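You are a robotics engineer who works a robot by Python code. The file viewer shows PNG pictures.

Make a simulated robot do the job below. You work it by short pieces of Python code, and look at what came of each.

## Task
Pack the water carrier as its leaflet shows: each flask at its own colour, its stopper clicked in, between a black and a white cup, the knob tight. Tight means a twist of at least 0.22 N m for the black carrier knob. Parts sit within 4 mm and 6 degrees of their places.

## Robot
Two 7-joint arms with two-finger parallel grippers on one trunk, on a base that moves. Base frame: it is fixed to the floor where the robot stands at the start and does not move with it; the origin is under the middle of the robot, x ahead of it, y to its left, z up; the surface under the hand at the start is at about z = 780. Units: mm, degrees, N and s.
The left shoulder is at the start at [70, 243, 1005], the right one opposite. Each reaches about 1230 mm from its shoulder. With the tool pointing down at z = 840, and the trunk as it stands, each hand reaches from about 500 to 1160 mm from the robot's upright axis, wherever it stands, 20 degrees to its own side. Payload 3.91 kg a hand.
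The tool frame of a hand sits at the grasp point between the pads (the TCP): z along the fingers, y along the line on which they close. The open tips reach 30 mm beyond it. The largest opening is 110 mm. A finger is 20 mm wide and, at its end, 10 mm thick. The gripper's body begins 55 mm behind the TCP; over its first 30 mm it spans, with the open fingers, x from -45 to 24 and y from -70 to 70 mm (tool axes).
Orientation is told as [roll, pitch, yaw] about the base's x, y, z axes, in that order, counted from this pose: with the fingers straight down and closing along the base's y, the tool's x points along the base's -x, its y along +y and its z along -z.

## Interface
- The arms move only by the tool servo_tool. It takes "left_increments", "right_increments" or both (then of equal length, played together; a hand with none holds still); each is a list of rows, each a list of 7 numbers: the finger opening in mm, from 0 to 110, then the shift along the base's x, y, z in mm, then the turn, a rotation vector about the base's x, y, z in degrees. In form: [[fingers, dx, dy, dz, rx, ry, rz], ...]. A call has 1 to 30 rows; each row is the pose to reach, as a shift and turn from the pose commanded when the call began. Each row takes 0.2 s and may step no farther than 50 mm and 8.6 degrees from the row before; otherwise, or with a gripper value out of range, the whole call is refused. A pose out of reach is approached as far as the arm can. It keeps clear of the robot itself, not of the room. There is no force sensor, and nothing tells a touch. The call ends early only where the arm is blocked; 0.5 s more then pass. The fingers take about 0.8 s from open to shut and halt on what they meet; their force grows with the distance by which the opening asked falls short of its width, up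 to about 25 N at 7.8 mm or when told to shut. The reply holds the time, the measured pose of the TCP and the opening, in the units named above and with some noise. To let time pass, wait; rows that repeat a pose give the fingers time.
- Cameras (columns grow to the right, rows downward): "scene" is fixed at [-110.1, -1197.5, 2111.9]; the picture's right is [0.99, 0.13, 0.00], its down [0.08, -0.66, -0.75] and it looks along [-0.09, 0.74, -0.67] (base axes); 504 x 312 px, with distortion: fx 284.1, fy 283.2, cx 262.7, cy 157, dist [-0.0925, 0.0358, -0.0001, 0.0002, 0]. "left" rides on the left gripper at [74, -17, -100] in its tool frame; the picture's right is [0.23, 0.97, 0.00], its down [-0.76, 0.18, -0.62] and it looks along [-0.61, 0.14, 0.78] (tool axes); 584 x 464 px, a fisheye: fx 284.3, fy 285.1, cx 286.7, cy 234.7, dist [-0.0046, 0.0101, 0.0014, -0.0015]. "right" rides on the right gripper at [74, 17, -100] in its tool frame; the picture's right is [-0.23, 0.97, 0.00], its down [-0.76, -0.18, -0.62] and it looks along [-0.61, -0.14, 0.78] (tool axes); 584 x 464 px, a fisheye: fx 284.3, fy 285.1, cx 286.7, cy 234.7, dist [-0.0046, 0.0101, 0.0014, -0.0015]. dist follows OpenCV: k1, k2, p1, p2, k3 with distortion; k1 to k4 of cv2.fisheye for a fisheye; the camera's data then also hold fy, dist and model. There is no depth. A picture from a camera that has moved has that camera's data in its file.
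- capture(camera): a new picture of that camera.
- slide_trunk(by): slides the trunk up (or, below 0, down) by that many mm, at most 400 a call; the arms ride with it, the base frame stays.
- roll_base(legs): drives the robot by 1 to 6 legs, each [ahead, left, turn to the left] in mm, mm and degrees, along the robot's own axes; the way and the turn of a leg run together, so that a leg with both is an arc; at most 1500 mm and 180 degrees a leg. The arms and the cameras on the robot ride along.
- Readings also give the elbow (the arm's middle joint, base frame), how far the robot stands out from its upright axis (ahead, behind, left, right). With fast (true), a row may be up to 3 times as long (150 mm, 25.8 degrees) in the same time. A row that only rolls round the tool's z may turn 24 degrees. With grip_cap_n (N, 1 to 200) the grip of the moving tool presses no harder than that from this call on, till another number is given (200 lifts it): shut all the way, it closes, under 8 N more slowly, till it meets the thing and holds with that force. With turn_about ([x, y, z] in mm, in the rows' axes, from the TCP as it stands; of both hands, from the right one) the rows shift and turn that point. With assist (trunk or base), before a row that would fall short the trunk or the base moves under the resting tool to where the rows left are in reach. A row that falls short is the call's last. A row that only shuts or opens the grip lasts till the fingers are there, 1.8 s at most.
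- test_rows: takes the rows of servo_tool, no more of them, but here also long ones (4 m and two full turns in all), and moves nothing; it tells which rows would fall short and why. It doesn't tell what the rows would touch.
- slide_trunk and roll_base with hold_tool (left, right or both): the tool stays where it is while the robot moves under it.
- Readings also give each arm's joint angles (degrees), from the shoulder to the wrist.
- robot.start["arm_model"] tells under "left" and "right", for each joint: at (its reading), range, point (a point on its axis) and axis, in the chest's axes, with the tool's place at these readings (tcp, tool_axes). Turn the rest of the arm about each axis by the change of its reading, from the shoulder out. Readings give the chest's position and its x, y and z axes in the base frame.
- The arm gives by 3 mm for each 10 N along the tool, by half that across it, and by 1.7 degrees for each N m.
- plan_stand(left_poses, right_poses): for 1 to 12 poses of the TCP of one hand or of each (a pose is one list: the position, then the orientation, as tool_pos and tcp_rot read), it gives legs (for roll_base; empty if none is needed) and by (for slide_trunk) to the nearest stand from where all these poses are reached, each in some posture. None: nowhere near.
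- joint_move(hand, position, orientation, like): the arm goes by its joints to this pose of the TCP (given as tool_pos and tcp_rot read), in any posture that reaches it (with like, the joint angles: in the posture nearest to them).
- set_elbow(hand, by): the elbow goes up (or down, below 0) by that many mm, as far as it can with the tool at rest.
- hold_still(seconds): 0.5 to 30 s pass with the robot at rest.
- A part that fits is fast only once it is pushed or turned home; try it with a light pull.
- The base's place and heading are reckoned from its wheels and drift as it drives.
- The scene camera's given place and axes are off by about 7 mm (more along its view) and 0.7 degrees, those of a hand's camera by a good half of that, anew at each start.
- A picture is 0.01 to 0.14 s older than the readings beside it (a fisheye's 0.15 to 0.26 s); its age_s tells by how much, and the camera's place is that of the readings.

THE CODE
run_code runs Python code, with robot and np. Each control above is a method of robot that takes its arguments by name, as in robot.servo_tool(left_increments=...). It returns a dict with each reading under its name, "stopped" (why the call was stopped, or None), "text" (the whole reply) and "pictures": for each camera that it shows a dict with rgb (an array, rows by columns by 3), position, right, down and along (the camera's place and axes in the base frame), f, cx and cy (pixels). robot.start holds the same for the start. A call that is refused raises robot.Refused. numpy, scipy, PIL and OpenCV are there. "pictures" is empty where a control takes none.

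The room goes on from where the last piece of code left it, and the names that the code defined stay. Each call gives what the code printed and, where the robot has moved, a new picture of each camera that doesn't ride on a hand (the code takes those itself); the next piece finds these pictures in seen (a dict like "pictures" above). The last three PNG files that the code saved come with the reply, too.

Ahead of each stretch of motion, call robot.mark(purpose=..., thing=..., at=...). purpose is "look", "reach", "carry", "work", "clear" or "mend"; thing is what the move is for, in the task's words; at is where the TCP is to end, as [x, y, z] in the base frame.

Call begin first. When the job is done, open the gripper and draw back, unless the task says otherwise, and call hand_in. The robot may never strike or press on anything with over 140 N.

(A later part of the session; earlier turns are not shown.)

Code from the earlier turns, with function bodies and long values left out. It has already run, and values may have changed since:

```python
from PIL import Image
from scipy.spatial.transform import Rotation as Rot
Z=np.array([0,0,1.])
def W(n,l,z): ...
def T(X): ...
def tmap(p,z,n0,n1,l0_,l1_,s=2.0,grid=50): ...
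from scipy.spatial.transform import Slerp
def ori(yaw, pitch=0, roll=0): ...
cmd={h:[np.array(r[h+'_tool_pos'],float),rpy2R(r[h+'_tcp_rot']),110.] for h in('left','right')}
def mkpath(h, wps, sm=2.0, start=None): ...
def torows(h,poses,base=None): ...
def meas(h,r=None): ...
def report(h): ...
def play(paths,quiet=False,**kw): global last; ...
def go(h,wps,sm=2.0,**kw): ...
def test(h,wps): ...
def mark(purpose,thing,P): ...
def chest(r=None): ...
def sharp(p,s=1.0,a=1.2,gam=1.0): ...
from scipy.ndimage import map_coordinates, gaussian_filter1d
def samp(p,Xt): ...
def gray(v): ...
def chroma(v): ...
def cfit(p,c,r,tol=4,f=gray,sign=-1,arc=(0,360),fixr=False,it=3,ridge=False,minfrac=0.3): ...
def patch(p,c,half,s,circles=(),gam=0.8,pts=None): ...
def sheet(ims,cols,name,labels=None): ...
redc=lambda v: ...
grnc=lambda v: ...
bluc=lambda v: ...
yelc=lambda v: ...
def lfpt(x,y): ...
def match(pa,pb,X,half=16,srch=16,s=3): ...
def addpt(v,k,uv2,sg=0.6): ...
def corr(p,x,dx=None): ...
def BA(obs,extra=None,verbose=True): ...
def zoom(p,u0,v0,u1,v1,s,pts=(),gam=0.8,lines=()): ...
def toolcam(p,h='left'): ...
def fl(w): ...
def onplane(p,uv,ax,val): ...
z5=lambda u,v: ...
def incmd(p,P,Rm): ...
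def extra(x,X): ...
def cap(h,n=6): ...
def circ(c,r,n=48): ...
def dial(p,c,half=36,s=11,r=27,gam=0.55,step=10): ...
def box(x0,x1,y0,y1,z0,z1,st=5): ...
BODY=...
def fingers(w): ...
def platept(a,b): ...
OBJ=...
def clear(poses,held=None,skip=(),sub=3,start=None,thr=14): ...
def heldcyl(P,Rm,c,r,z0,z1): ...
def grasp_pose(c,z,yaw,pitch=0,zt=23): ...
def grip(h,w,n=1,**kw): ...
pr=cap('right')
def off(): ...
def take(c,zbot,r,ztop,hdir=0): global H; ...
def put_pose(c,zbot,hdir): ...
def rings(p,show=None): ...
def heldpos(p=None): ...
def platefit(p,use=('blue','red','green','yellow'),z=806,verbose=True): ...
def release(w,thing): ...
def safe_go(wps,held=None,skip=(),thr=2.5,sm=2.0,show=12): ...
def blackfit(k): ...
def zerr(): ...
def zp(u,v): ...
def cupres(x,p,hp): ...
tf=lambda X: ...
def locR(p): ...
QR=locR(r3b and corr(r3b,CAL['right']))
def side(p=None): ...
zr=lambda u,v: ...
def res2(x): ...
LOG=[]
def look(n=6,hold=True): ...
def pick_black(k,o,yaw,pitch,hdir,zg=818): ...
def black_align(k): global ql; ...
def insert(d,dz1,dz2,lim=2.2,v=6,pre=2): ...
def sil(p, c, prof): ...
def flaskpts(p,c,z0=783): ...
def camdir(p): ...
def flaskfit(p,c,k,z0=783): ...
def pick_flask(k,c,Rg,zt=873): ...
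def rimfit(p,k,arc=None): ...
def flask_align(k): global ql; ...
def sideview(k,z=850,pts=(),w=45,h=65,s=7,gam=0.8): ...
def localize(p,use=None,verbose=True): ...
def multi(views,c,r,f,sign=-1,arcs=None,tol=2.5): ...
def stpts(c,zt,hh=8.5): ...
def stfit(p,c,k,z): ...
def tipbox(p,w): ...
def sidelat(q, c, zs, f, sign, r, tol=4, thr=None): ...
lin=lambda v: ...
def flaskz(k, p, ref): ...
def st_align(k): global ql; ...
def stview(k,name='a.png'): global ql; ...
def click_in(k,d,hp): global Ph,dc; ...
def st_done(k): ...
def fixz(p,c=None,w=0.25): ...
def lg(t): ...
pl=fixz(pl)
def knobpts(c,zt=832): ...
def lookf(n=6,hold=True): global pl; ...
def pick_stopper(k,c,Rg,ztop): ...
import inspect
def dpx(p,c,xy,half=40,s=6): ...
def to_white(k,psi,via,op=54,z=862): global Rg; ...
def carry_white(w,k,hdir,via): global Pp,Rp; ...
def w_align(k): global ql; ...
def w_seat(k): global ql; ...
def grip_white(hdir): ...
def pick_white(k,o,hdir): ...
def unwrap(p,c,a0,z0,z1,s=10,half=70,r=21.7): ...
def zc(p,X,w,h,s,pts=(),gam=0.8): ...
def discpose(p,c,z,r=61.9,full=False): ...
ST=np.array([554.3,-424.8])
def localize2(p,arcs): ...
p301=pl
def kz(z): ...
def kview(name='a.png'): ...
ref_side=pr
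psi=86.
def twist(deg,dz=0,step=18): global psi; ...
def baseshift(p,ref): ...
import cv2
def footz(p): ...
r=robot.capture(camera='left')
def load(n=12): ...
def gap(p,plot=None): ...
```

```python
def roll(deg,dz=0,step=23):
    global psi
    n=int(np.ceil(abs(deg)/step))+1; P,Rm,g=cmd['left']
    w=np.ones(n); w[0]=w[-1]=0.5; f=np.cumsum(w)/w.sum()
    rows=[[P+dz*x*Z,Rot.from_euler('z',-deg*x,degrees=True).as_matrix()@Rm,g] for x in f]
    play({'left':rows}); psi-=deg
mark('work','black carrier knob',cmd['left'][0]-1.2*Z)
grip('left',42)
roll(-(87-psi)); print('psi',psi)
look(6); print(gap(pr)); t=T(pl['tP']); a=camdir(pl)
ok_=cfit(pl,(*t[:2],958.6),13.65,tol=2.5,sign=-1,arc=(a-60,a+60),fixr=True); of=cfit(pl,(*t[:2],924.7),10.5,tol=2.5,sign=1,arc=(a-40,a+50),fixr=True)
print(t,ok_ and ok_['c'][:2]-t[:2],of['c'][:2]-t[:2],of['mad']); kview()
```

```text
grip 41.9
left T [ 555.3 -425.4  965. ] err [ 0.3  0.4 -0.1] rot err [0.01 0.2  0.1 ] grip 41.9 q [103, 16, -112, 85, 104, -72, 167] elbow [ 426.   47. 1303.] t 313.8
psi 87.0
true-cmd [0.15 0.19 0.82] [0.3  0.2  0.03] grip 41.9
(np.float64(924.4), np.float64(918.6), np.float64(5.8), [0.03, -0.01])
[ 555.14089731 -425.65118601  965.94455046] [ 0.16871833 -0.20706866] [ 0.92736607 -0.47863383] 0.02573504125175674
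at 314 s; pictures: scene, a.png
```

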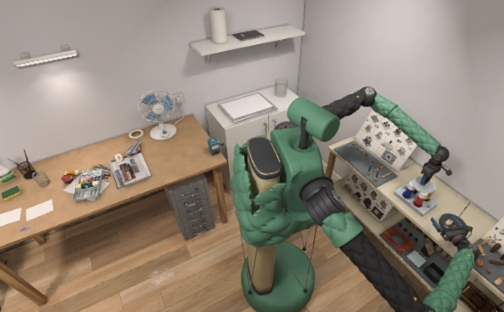

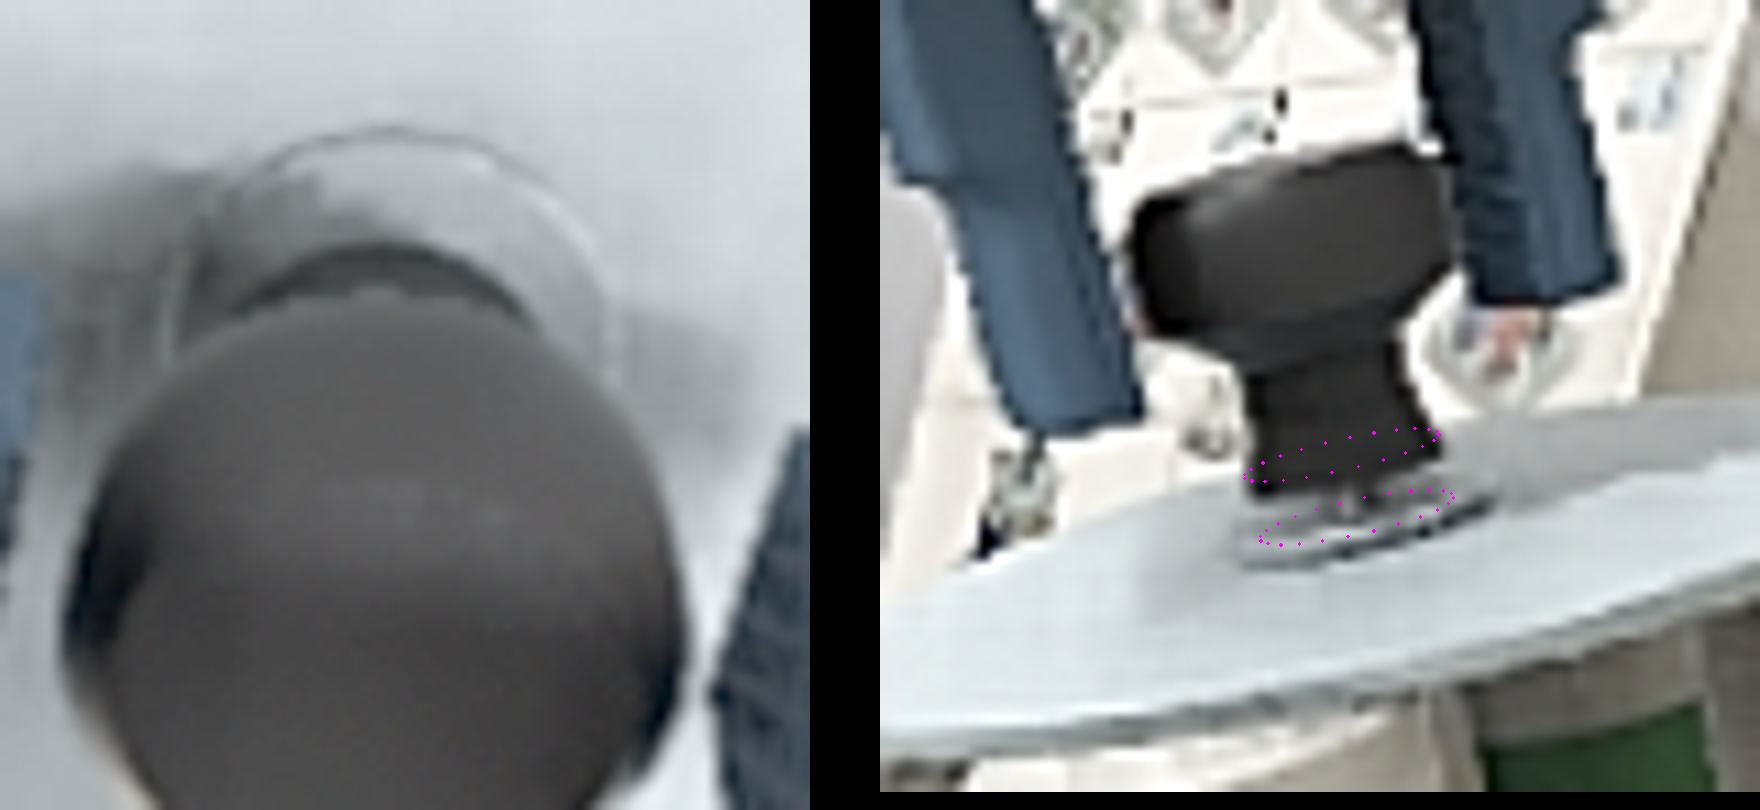

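```python
grip('left',0)
try: roll(332,dz=-2.0)
except robot.Refused as e:
    print('refused',e); go('left',[(cmd['left'][0]-2*Z,None,None,3)],0.3); roll(332)
look(8); report('left'); print(gap(pr),'base',np.round(baseshift(pr,ref_side),2).tolist()); kview()
```

```text
grip 33.5
left T [ 555.5 -426.   963.8] err [ 0.5 -0.1  0.7] rot err [-0.09 -0.04 -0.1 ] grip 33.5 q [93, 19, -99, 85, 93, -82, -164] elbow [ 435.   66. 1228.] t 318.9
true-cmd [0.1  0.13 0.99] [-0.15 -0.04  0.07] grip 33.5
left T [ 555.5 -426.   963.8] err [ 0.5 -0.1  0.7] rot err [-0.09 -0.04 -0.1 ] grip 33.5 q [93, 19, -99, 85, 93, -82, -164] elbow [ 435.   66. 1228.] t 319.4
(np.float64(923.15), np.float64(918.65), np.float64(4.5), [0.31, -0.13]) base [[0.42, -0.08], [0.56, 0.24], [0.35, -0.1]]
at 319 s; pictures: scene, a.png
```

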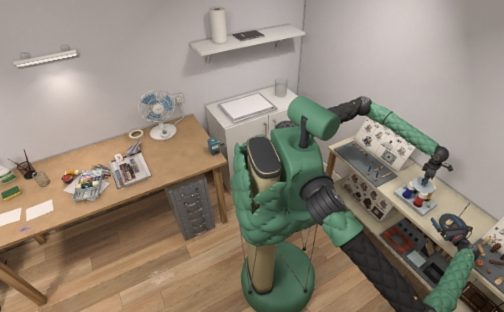

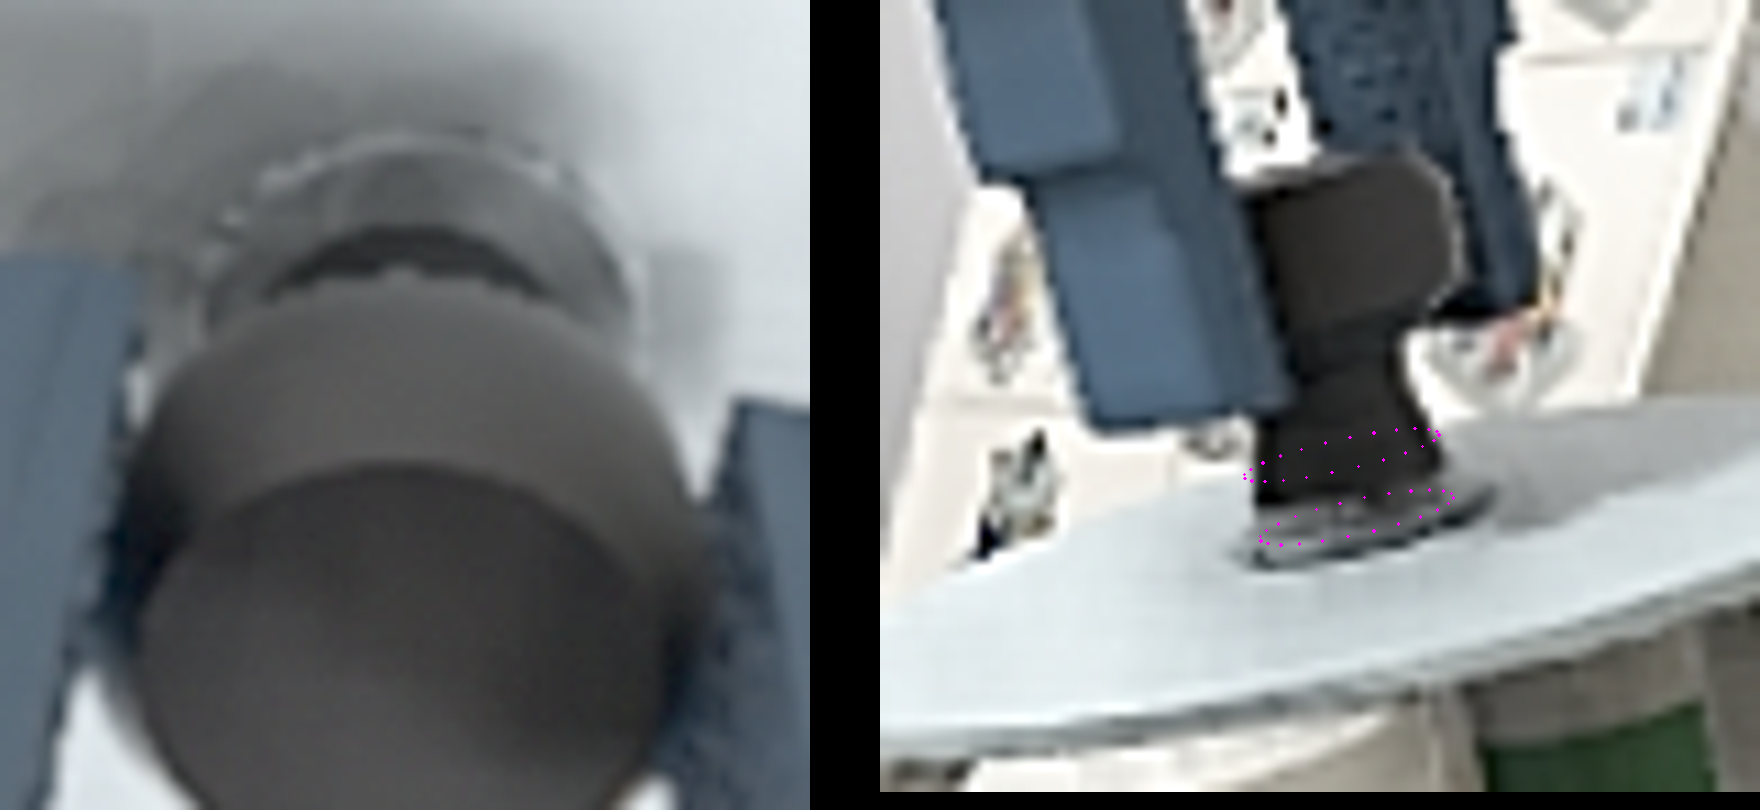

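```python
grip('left',42); roll(-332); grip('left',0); roll(332,dz=-1.5)
look(8); report('left'); print(gap(pr),'base',np.round(baseshift(pr,ref_side),2).tolist()); kview()
print(T(cmd['right'][0]),cmd['right'][2]); report('right')
```

```text
grip 42.0
left T [ 555.3 -427.2  963.1] err [ 0.3 -1.4 -0. ] rot err [ 0.2  -0.01  0.2 ] grip 42.0 q [102, 16, -112, 85, 103, -73, 167] elbow [ 427.   47. 1297.] t 323.7
grip 33.6
left T [ 556.  -426.5  961.6] err [ 1.  -0.6 -0. ] rot err [ 0.13 -0.05 -0.3 ] grip 33.6 q [93, 19, -99, 85, 93, -82, -164] elbow [ 433.   66. 1227.] t 328.2
true-cmd [-1.    1.11  1.21] [ 0.16  0.08 -0.32] grip 33.6
left T [ 556.  -426.5  961.6] err [ 1.  -0.6 -0. ] rot err [ 0.13 -0.05 -0.4 ] grip 33.6 q [93, 19, -99, 85, 94, -82, -164] elbow [ 434.   63. 1228.] t 328.7
(np.float64(922.1), np.float64(918.6), np.float64(3.5), [0.26, -0.11]) base [[0.61, -0.05], [0.67, 0.14], [0.44, -0.11]]
[ 449. -650.  900.] 110.0
right T [ 446.9 -652.   900.4] err [-2.1 -2.   0.4] rot err [0.13 0.03 0.1 ] grip 110.0 q [44, 58, -56, 92, -24, 53, -95] elbow [-135. -888.  996.] t 328.7
at 329 s; pictures: scene, a.png
```

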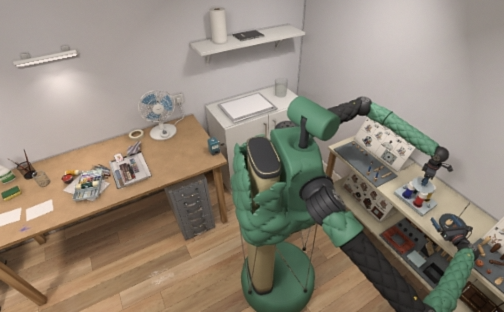

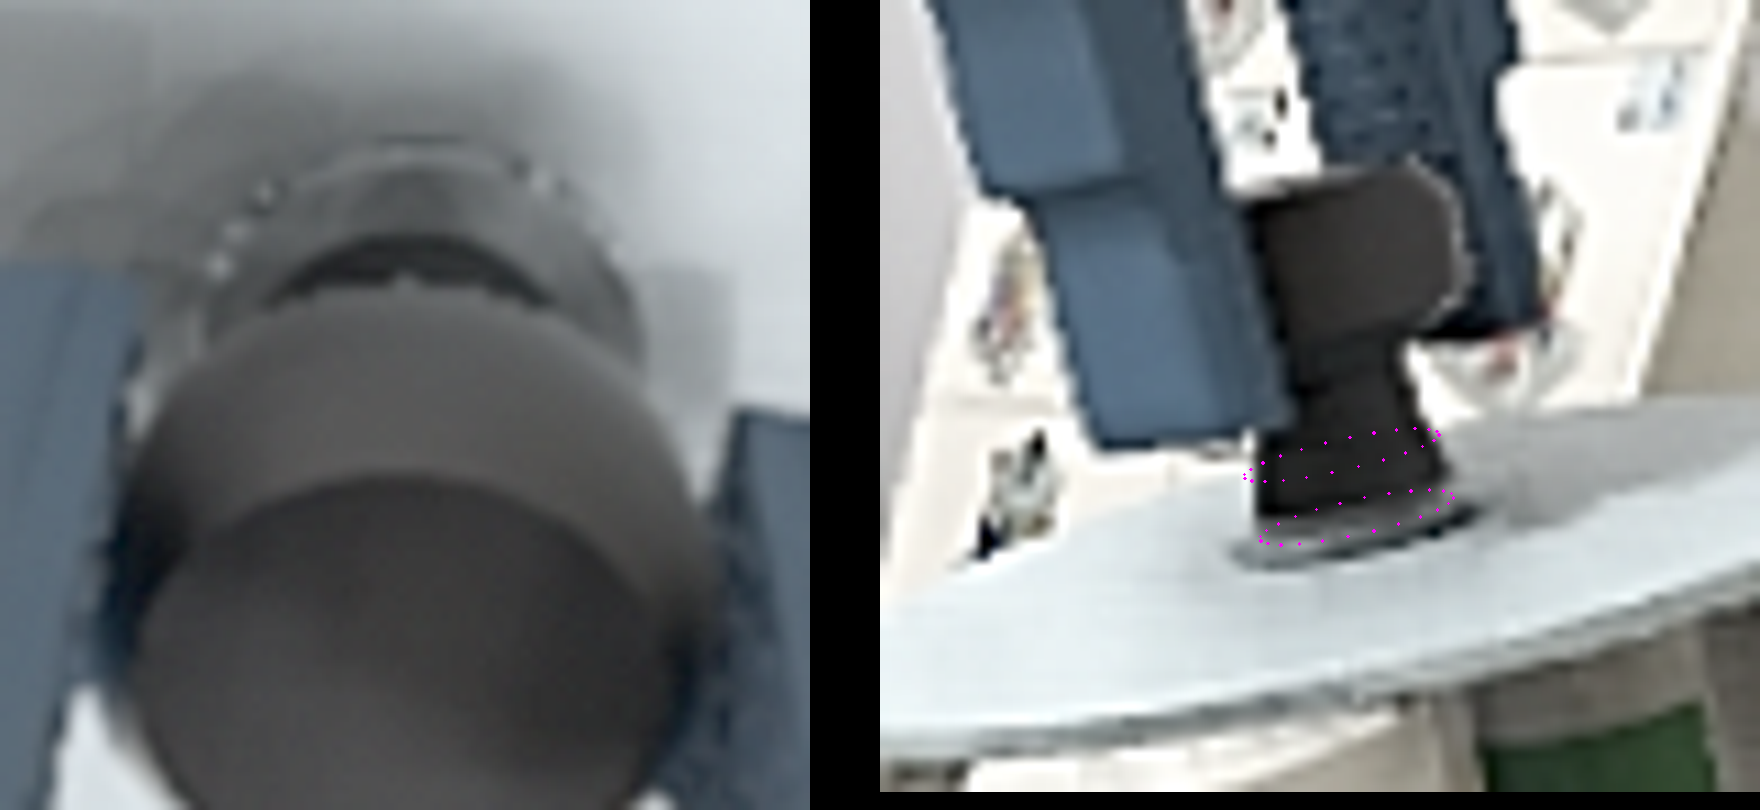

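```python
grip('left',42); roll(-332); grip('left',0); roll(332,dz=-1.5)
look(10); report('left'); print(gap(pr),'base',np.round(baseshift(pr,ref_side),2).tolist())
i0=[i for i,e in enumerate(LOG) if abs(e['t']-294)<0.8][0]
P_=lambda z,r: circ([ST[0]+0.25,ST[1]-0.1,z],r,24)
sheet([zc(side(LOG[i0]['r']),(*ST,921),20,13,22,circ([*ST,920],14.4,32),1.0),zc(side(LOG[-2]['r']),(*ST,921),20,13,22,P_(920,10.3),0.8),zc(side(LOG[i0]['r']),(*ST,921),20,13,22,(),1.0),zc(side(),(*ST,921),20,13,22,P_(920,10.3),0.8)],2,'a.png')
```

```text
grip 42.3
left T [ 553.8 -425.7  961.7] err [-1.2  0.2  0.1] rot err [ 0.3  -0.01  0.3 ] grip 42.3 q [102, 16, -112, 85, 103, -73, 167] elbow [ 428.   46. 1300.] t 333.0
grip 33.3
left T [ 554.6 -426.1  961. ] err [-0.3 -0.2  0.9] rot err [-0.13  0.05 -0.1 ] grip 33.3 q [93, 19, -99, 85, 93, -82, -164] elbow [ 436.   63. 1225.] t 337.7
true-cmd [-0.14 -0.09  1.28] [ 0.01 -0.01 -0.07] grip 33.3
left T [ 554.6 -426.1  961. ] err [-0.3 -0.2  0.9] rot err [-0.13  0.05 -0.1 ] grip 33.3 q [93, 19, -99, 85, 93, -82, -164] elbow [ 436.   63. 1225.] t 338.2
(np.float64(920.1), np.float64(921.0), np.float64(-0.9), [0.15, -0.06]) base [[0.47, -0.12], [0.58, -0.05], [0.38, -0.17]]
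at 338 s; pictures: scene, a.png
```

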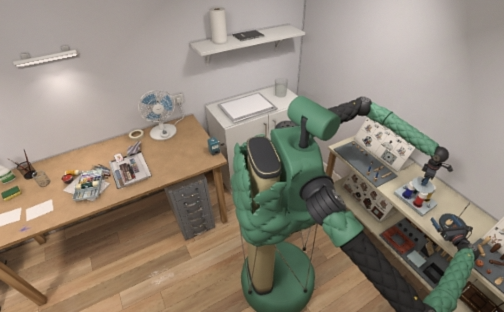

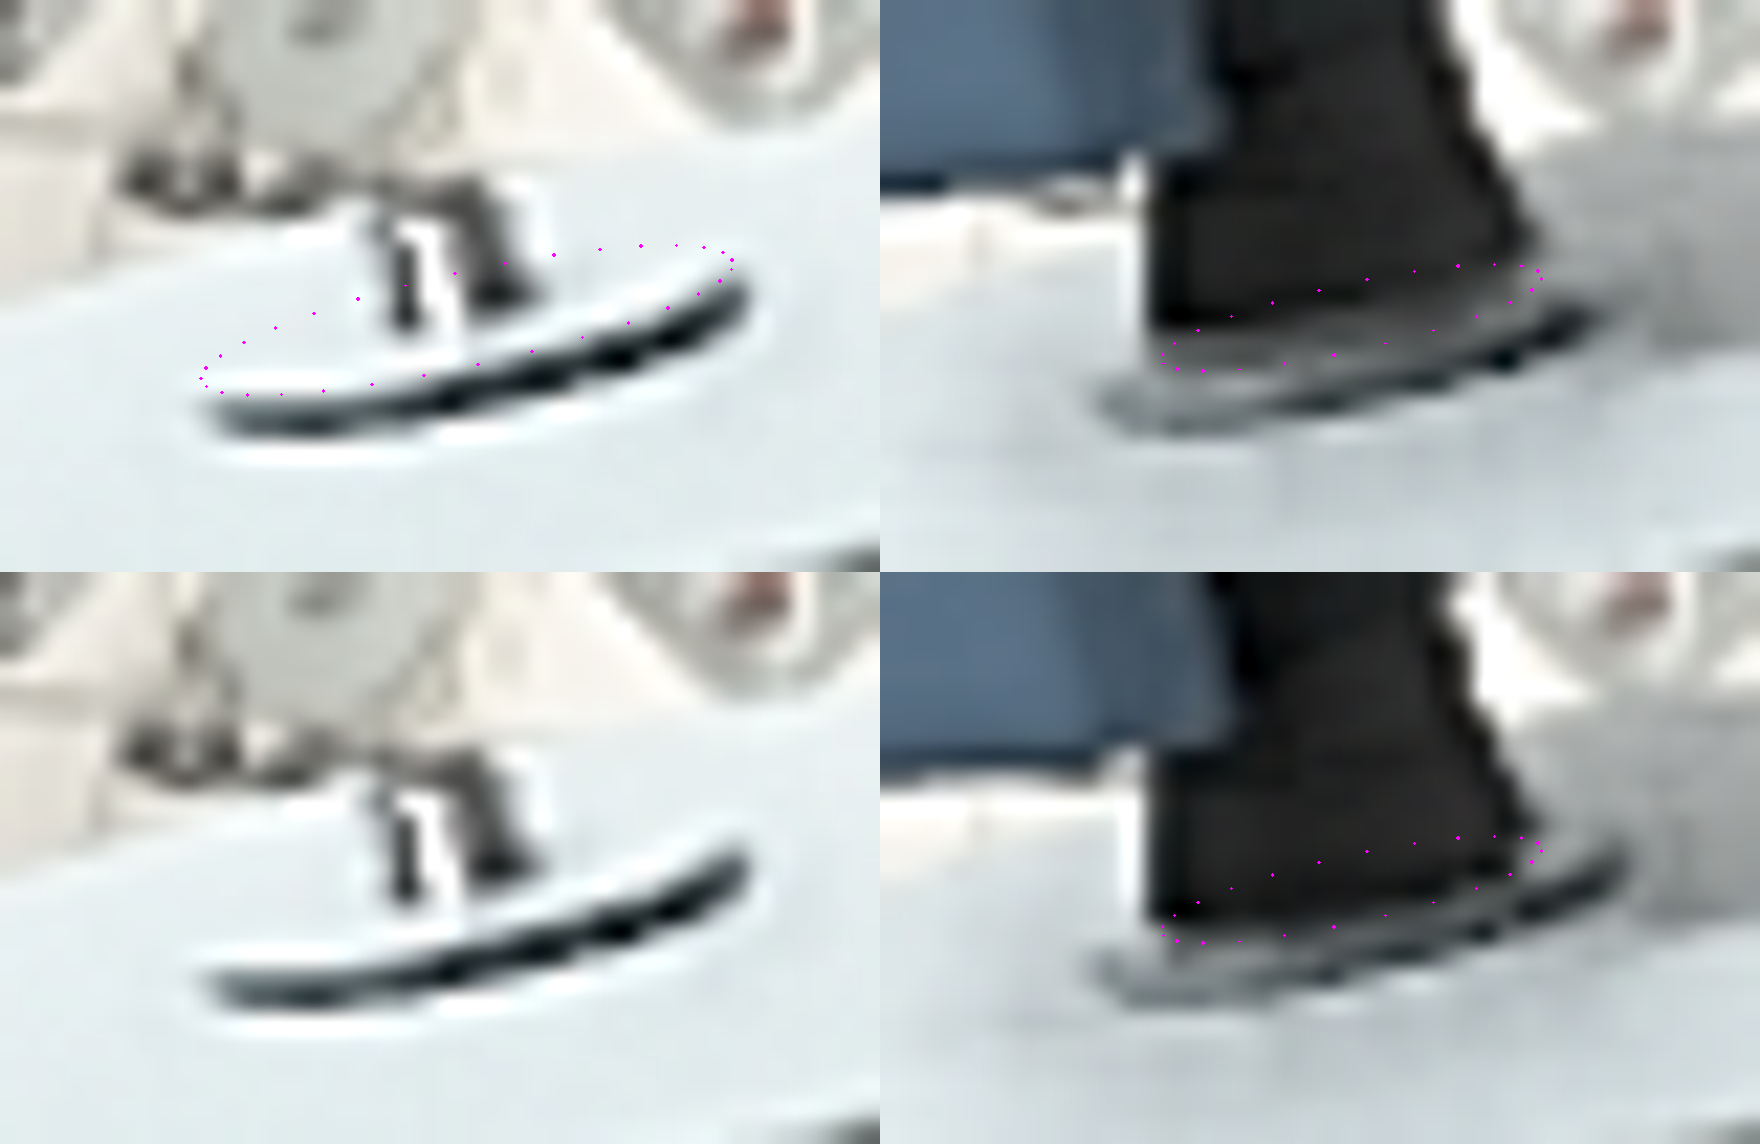

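```python
q301=localize2(p301,{'yellow':(-135,-45),'red':(-135,-45)})
im=tmap(sharp(q301,1,0.5,1.0),806,465,645,-550,-440,8,10); im.save('a.png')
print('right true-cmd',T(QR['tP']-cmd['right'][0]).round(2),T(Rot.from_matrix(QR['tR']@cmd['right'][1].T).as_rotvec(degrees=True)).round(2))
print(BODY.min(0),BODY.max(0),len(BODY)); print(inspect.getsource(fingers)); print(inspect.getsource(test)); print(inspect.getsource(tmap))
```

```text
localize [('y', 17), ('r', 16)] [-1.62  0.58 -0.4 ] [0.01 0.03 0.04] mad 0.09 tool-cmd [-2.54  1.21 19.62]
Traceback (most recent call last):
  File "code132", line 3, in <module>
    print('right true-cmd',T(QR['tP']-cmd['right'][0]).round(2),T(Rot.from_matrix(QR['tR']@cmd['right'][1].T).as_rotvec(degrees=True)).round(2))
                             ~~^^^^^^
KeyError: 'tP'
at 338 s; pictures: a.png
```

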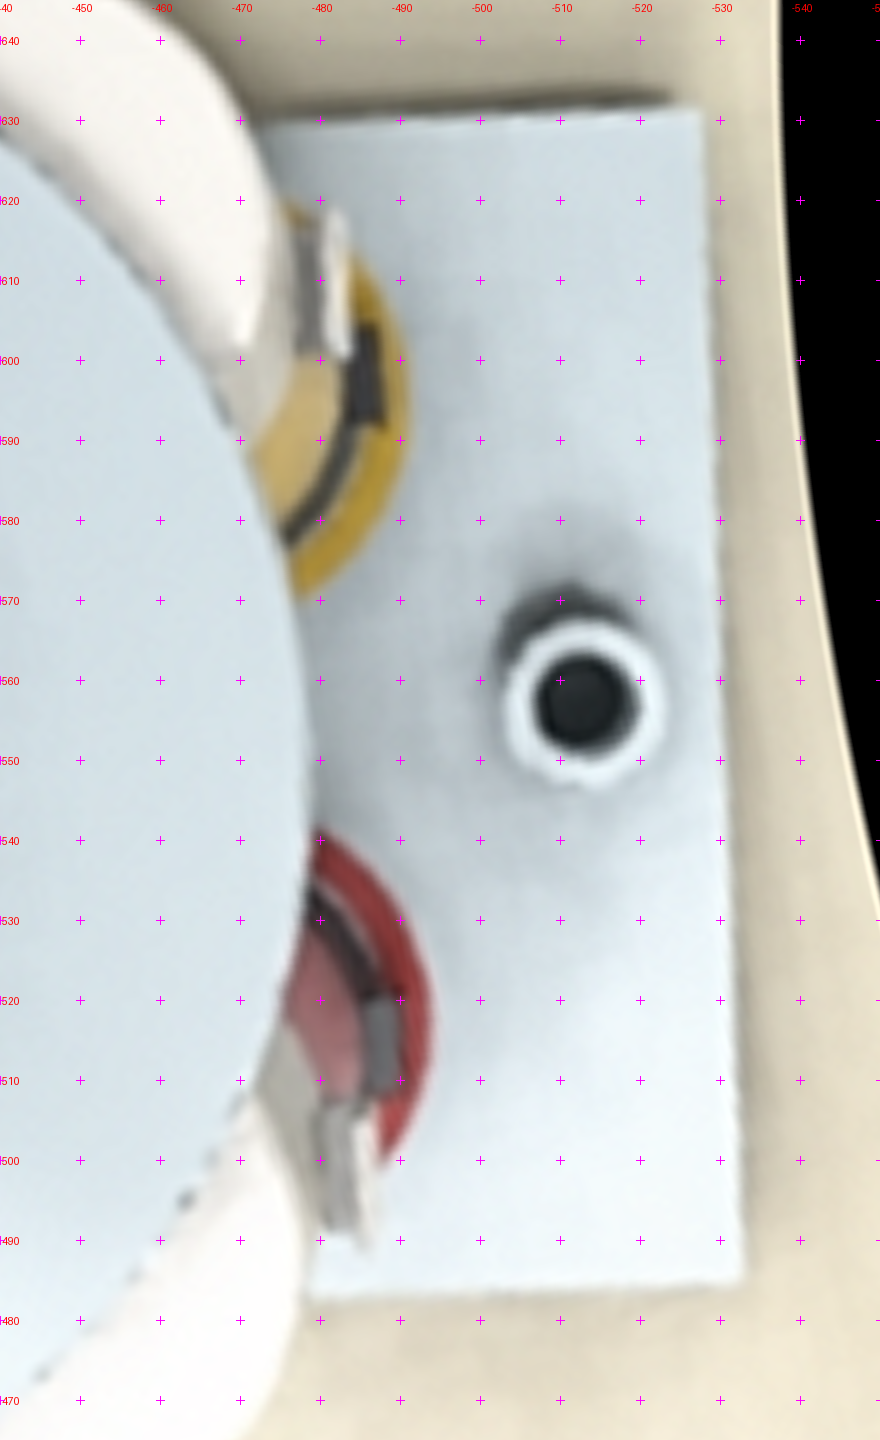

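```python
print(BODY.min(0),BODY.max(0),len(BODY))
print('QR cam vs nominal',T(QR['position']-(cmd['right'][0]+cmd['right'][1]@np.array([74,17,-100.]))).round(2), [k for k in pr.keys()])
Rh=ori(-115,-50); tip=np.array([-10,0,30.]); Ph_=W(503,-519,806)-Rh@tip
print(T(Ph_))
def clearR(poses,thr=40):
    out={}
    for i,(P,Rm,g) in enumerate(poses):
        for pn,pts in (('body',BODY*[1,-1,1]),('fing',fingers(g))):
            X=T(pts@Rm.T+P); ds={}
            for k,o in dict(OBJ,hr=[517.6,-488,7,895],left=[*ST,110,1300,1010]).items():
                dr=np.hypot(X[:,0]-o[0],X[:,1]-o[1])-o[2]; dz=X[:,2]-o[3]
                if len(o)>4: dz=np.maximum(dz,o[4]-X[:,2])
                ds[k]=np.min(np.where((dr<0)&(dz<0),np.maximum(dr,dz),np.hypot(np.maximum(dr,0),np.maximum(dz,0))))
            ds['z806']=X[:,2].min()-806
            for k,d in ds.items():
                if d<out.get((pn,k),(thr,))[0]: out[pn,k]=(round(float(d),1),i)
    return out
wR=[(Ph_+W(-14,-30,42),Slerp([0,1],Rot.from_matrix([cmd['right'][1],Rh]))(0.85).as_matrix(),0,20),(Ph_+W(0,0,16),Rh,0,16),(Ph_+W(0,0,6),Rh,0,6)]
psR=mkpath('right',wR,2.0); print(len(psR),clearR(psR+[[Ph_,Rh,0]]))
print(robot.test_rows(right_increments=torows('right',psR+[[Ph_-4*Z,Rh,0]]))['text'][:400])
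```

```text
[ -55.  -70. -245.] [ 98.  70. -55.] 4630
QR cam vs nominal [-2.53  0.12  0.43] ['position', 'right', 'down', 'along', 'f', 'cx', 'cy', 'fy', 'dist', 'model', 'age_s', 'rgb', 'raw', 'tR', 'tP']
[ 496.00420669 -534.00252716  832.94407272]
11 {('fing', 'Fr'): (20.0, 11), ('fing', 'Wr'): (19.9, 11), ('fing', 'hr'): (14.4, 9), ('fing', 'z806'): (0.0, 11), ('body', 'left'): (36.3, 7), ('fing', 'sockR'): (31.1, 11), ('fing', 'kr'): (20.0, 11), ('fing', 'Sr'): (30.9, 11), ('body', 'z806'): (27.8, 11), ('body', 'stand'): (33.8, 11)}
every row is in reach
at 338 s; pictures: scene
```

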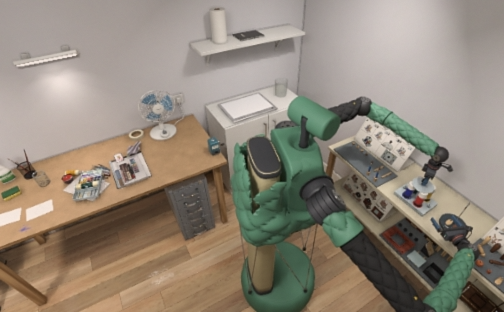

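```python
def rollrows(deg,dz=0,step=23):
    n=int(np.ceil(abs(deg)/step))+1; P,Rm,g=cmd['left']
    w=np.ones(n); w[0]=w[-1]=0.5; f=np.cumsum(w)/w.sum()
    return [[P+dz*x*Z,Rot.from_euler('z',-deg*x,degrees=True).as_matrix()@Rm,g] for x in f]
PR0=[c_.copy() if hasattr(c_,'copy') else c_ for c_ in cmd['right']]; pr_last_side=pr
grip('left',42)
mark('reach','base plate of the carrier',Ph_)
wR=[(Ph_+W(-14,-30,42),Slerp([0,1],Rot.from_matrix([cmd['right'][1],Rh]))(0.85).as_matrix(),0,12),(Ph_+W(1,0.5,16),Rh,0,12),(Ph_+W(1,0.5,4),Rh,0,5)]
psR=mkpath('right',wR,2.0); print(len(psR))
play({'left':rollrows(-332),'right':psR}); psi+=332
look(8); report('right'); print('right true-cmd',T(pr['tP']-cmd['right'][0]).round(2))
sheet([Image.fromarray(pl['rgb']).resize((934,742)),Image.fromarray(pr['rgb']).resize((934,742))],2,'a.png')
```

```text
grip 42.2
16
left T [ 554.5 -425.8  960.1] err [-0.5  0.  -0. ] rot err [ 0.09 -0.11 -0.1 ] grip 42.2 q [102, 17, -112, 86, 103, -73, 167] elbow [ 427.   49. 1297.] t 343.5
right T [ 495.5 -535.   838.5] err [-1.5 -1.5  1.6] rot err [ 0.21 -0.03  0.28] grip 0.2 q [66, 52, -82, 97, -66, 44, -56] elbow [ -20. -875. 1059.] t 343.5
true-cmd [-0.56  1.25  0.84] [ 0.15 -0.15 -0.03] grip 42.2
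right T [ 495.6 -535.2  838.7] err [-1.4 -1.7  1.8] rot err [ 0.3  -0.07  0.28] grip 0.2 q [66, 52, -82, 96, -66, 44, -56] elbow [ -20. -875. 1059.] t 344.0
right true-cmd [-1.24 -2.83  2.39]
at 344 s; pictures: scene, a.png
```

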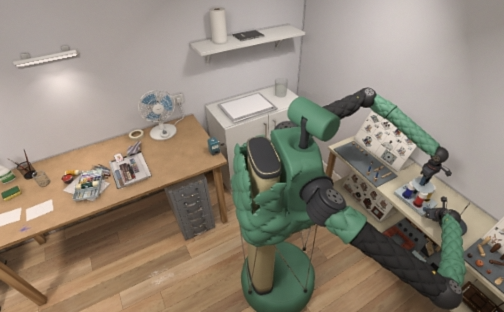

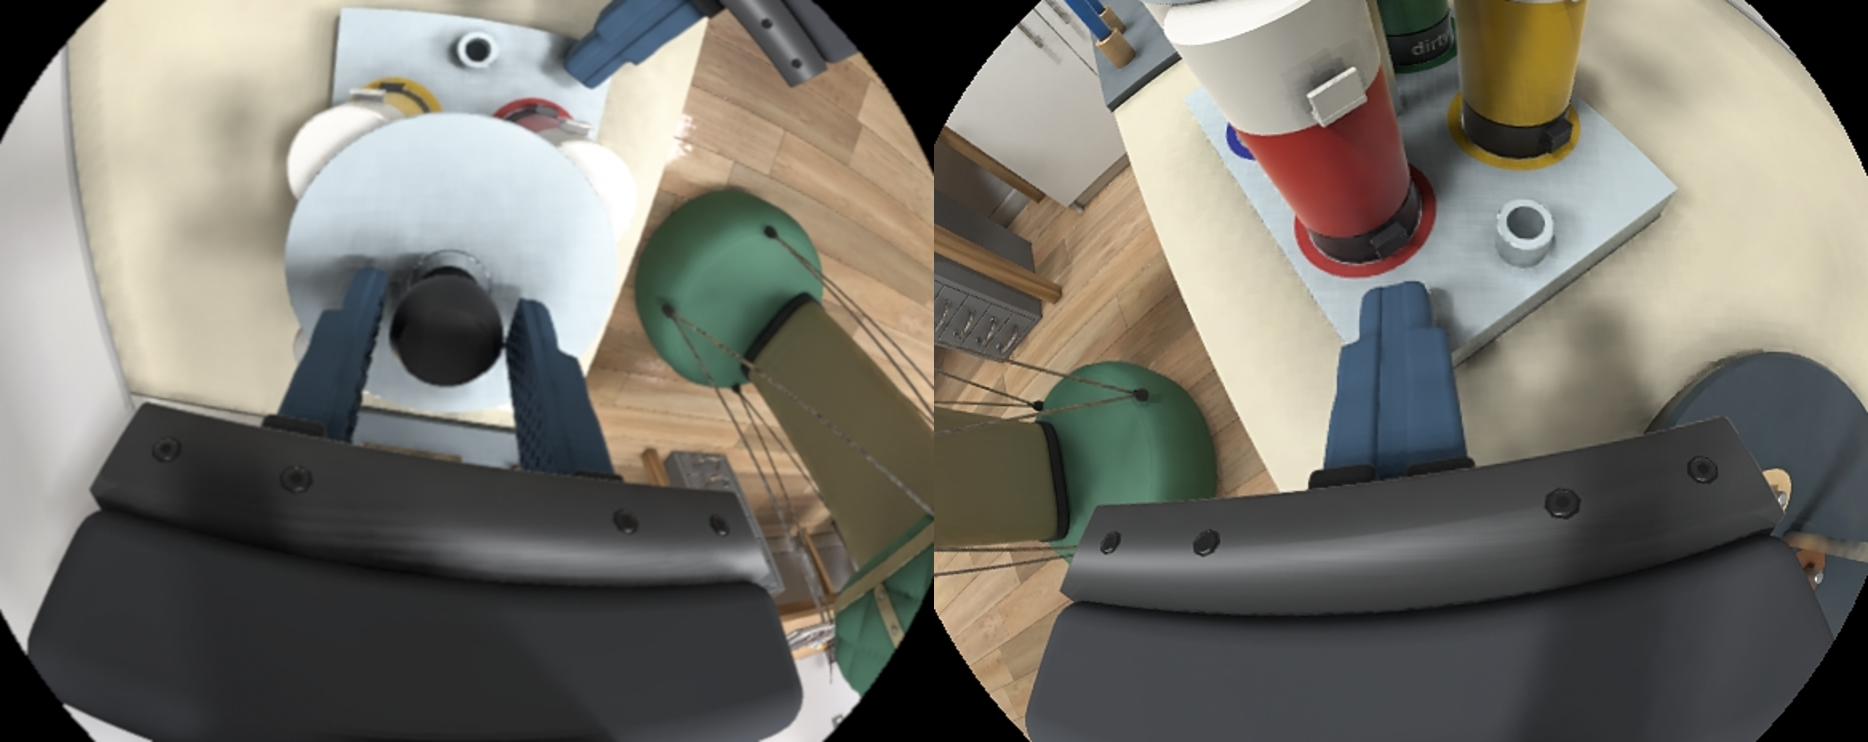

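```python
qr2=localize2(pr,{'red':(-190,-60),'yellow':(-170,-75)})
tp=T(qr2['tP']+qr2['tR']@tip); print('tip edge',tp)
dzc=float(np.clip(tp[2]-806,2,7)); e0=(meas('right')[0]-cmd['right'][0])
mark('work','base plate of the carrier',cmd['right'][0]-dzc*Z)
go('right',[(cmd['right'][0]-(dzc+4)*Z,None,None,4)],0.8)
print('deflection',T(meas('right')[0]-cmd['right'][0]-e0).round(1))
look(8); report('right')
qr3=localize2(pr,{'red':(-190,-60),'yellow':(-170,-75)}); print('tip edge',T(qr3['tP']+qr3['tR']@tip))
t=T(pl['tP']); a=camdir(pl)
ok_=cfit(pl,(*t[:2],955.1),13.65,tol=2.5,sign=-1,arc=(a-60,a+60),fixr=True); of=cfit(pl,(*t[:2],921.5),10.5,tol=2.5,sign=1,arc=(a-40,a+50),fixr=True)
print(t,ok_ and ok_['c'][:2]-t[:2],of['c'][:2]-t[:2],of['mad'])
sheet([Image.fromarray(pl['rgb']).resize((934,742)),Image.fromarray(pr['rgb']).resize((934,742))],2,'a.png'); ref_hold=pr; ref_l87=pl
```

```text
localize [('r', 26), ('y', 19)] [-0.25  3.07 -1.78] [-0.02  0.01  0.11] mad 0.07 tool-cmd [ -59.57 -107.46 -122.58]
tip edge [ 502.30322201 -518.18816786  810.63075393]
right T [ 494.6 -535.1  830.8] err [-2.4 -1.6  2.5] rot err [ 0.27 -0.13  0.3 ] grip 0.2 q [66, 52, -82, 96, -66, 43, -56] elbow [ -19. -873. 1057.] t 344.9
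deflection [-1.1  0.1  0.7]
true-cmd [-0.56  1.25  0.84] [ 0.15 -0.15 -0.03] grip 42.2
right T [ 494.7 -535.3  830.8] err [-2.3 -1.8  2.5] rot err [ 0.39 -0.11  0.18] grip 0.2 q [66, 52, -82, 96, -66, 43, -56] elbow [ -20. -872. 1055.] t 345.4
 localize [('r', 26), ('y', 19)] [ 0.23  3.2  -1.45] [-0.01 -0.01  0.18] mad 0.08 tool-cmd [ -60.15 -107.41 -129.91]
tip edge [ 501.75335909 -518.02686047  803.36872429]
[ 554.43445672 -424.59905736  960.95804062] [ 1.65367824 -1.1332378 ] [ 0.93974941 -1.15427556] 0.09963287544736765
at 345 s; pictures: scene, a.png
```

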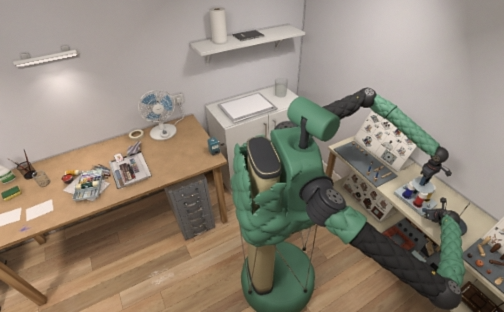

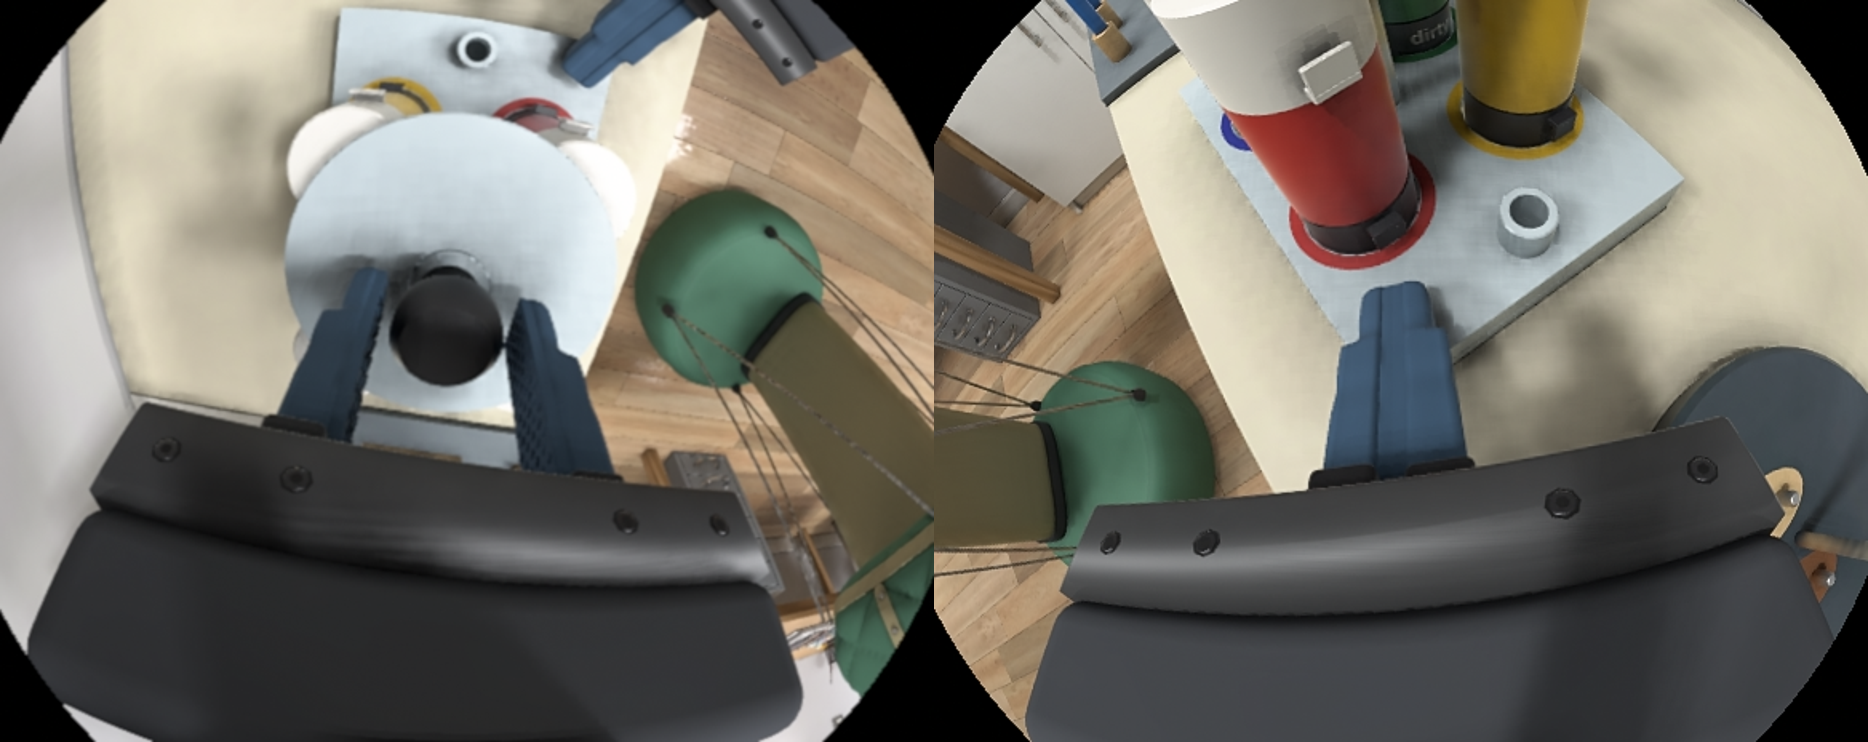

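```python
go('right',[(cmd['right'][0]-2.7*Z,None,None,3)],0.5)
mark('work','black carrier knob',cmd['left'][0]-1.2*Z)
grip('left',0,grip_cap_n=20)
look(4,False); ref_hold=pr
def twisterr(): return float(Rot.from_matrix(meas('left')[1]@cmd['left'][1].T).as_rotvec(degrees=True)[2])
for d_ in (170,81,81):
    roll(d_,dz=-1.3*d_/332)
    print('psi',psi,'twist',round(twisterr(),2))
    if twisterr()>0.65: break
look(8); report('left'); report('right')
def holdshift(p,ref):
    A=ref['rgb'][100:150,440:480].astype('float32').mean(2); B=p['rgb'][100:150,440:480].astype('float32').mean(2)
    return cv2.findTransformECC(A,B,np.eye(2,3,dtype='float32'),cv2.MOTION_TRANSLATION)[1][:,2].round(2)
print('far corner shift px',holdshift(pr,ref_hold))
sheet([Image.fromarray(pl['rgb']).resize((934,742)),Image.fromarray(pr['rgb']).resize((934,742))],2,'a.png')
```

```text
right T [ 494.6 -535.7  830.8] err [-2.4 -2.2  5.2] rot err [ 0.61 -0.35  0.22] grip 0.2 q [66, 52, -82, 96, -66, 43, -57] elbow [ -21. -875. 1053.] t 346.1
grip 33.7
true-cmd [-0.94 -0.55  0.12] [ 0.21 -0.19 -0.03] grip 33.7
left T [ 555.8 -426.1  960. ] err [ 0.8 -0.2  0.5] rot err [-0.01  0.1   0.9 ] grip 33.1 q [96, 18, -103, 85, 96, -79, -1] elbow [ 432.   62. 1245.] t 349.4
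psi -83.0 twist 0.9
true-cmd [-0.54 -0.5   1.05] [-0.16 -0.02  0.84] grip 33.1
left T [ 555.8 -426.   960. ] err [ 0.9 -0.1  0.5] rot err [-0.01  0.1   0.8 ] grip 33.1 q [96, 18, -103, 85, 96, -79, -1] elbow [ 432.   62. 1245.] t 349.9
right T [ 495.  -535.3  831.6] err [-2.  -1.8  6. ] rot err [ 0.43 -0.27  0.12] grip 0.2 q [66, 52, -83, 96, -65, 43, -57] elbow [ -18. -875. 1056.] t 349.9
far corner shift px [-1.09  0.87]
at 350 s; pictures: scene, a.png
```

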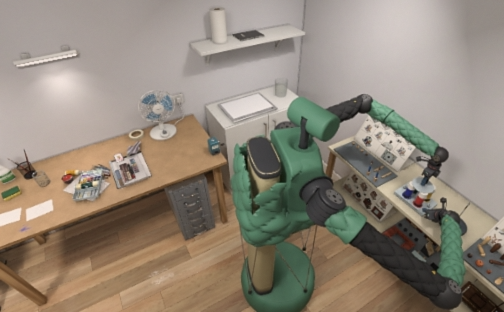

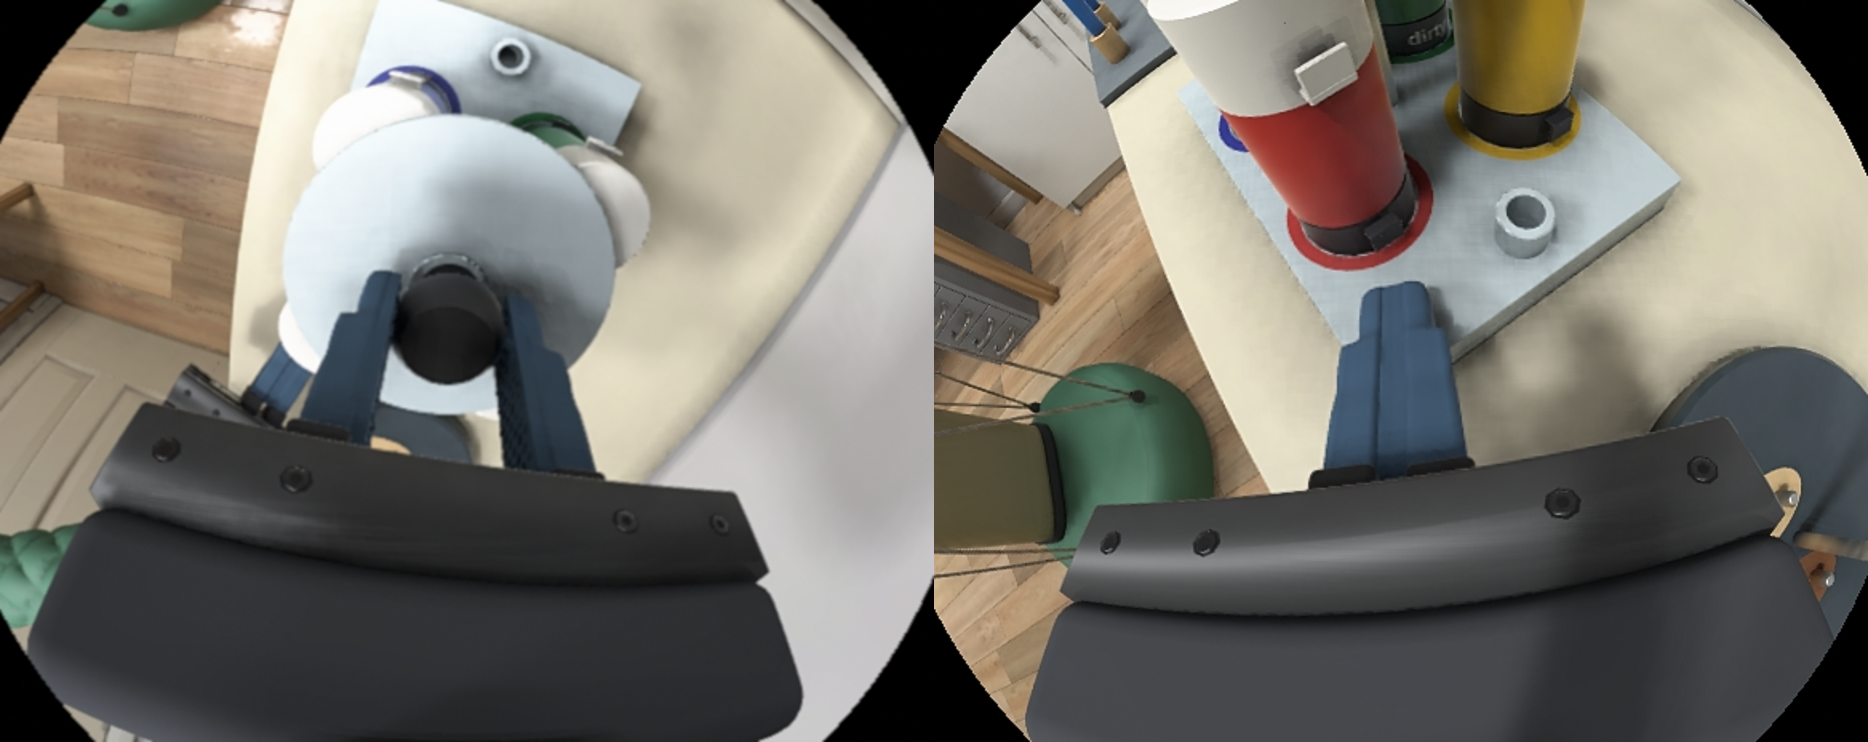

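```python
pA=pl
roll(25,step=10); t1=twisterr()
look(10); print('twist',round(t1,2),round(twisterr(),2),'corner',holdshift(pr,ref_hold)); pB=pl; prB=pr
zc(pl,(*ST,930),50,50,8,(),0.6).save('a.png')
```

```text
left T [ 555.6 -424.9  960.6] err [0.6 1.  1.1] rot err [0.06 0.19 0.6 ] grip 32.7 q [96, 18, -103, 85, 96, -79, -26] elbow [ 432.   62. 1245.] t 351.1
true-cmd [-0.69 -0.09  2.29] [-0.08  0.31  0.69] grip 32.7
twist 0.6 0.6 corner [-0.89  1.03]
at 352 s; pictures: scene, a.png
```

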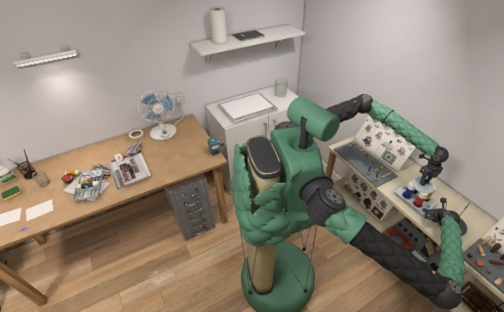

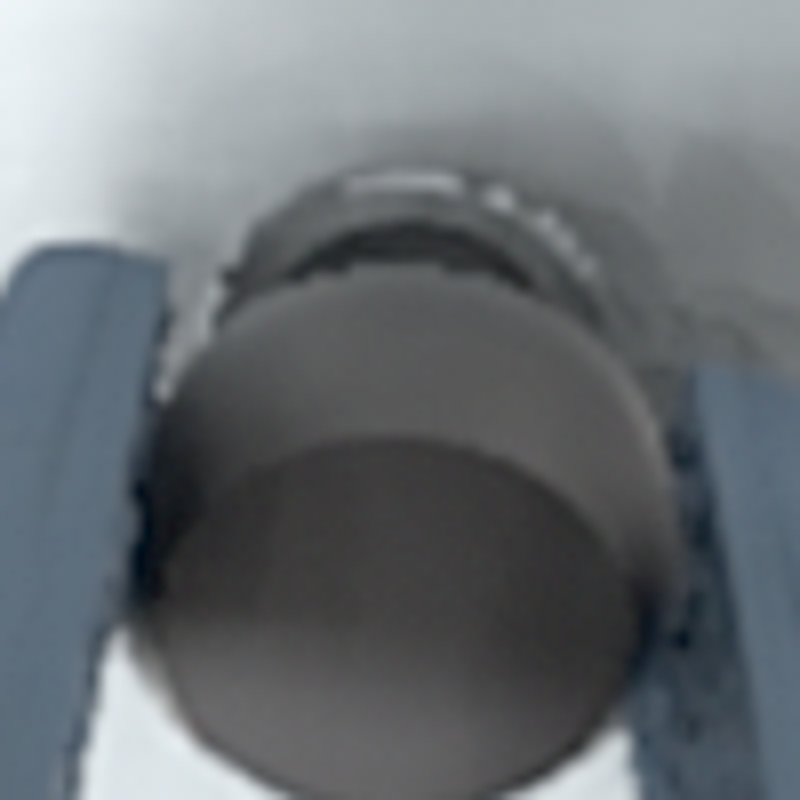

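```python
play({'left':rollrows(30,step=8)},grip_cap_n=200); psi-=30; t1=twisterr()
look(12); print('twist',round(t1,2),round(twisterr(),2),'corner',holdshift(pr,ref_hold)); pC=pl; prC=pr
```

```text
left T [ 555.5 -425.4  959.1] err [ 0.6  0.5 -0.4] rot err [ 0.28 -0.01  0.6 ] grip 32.4 q [95, 18, -102, 85, 95, -80, -56] elbow [ 435.   63. 1240.] t 352.9
true-cmd [-0.48 -0.3   1.04] [0.08 0.11 0.52] grip 32.4
twist 0.6 0.4 corner [-0.99  0.74]
at 353 s; pictures: scene
```

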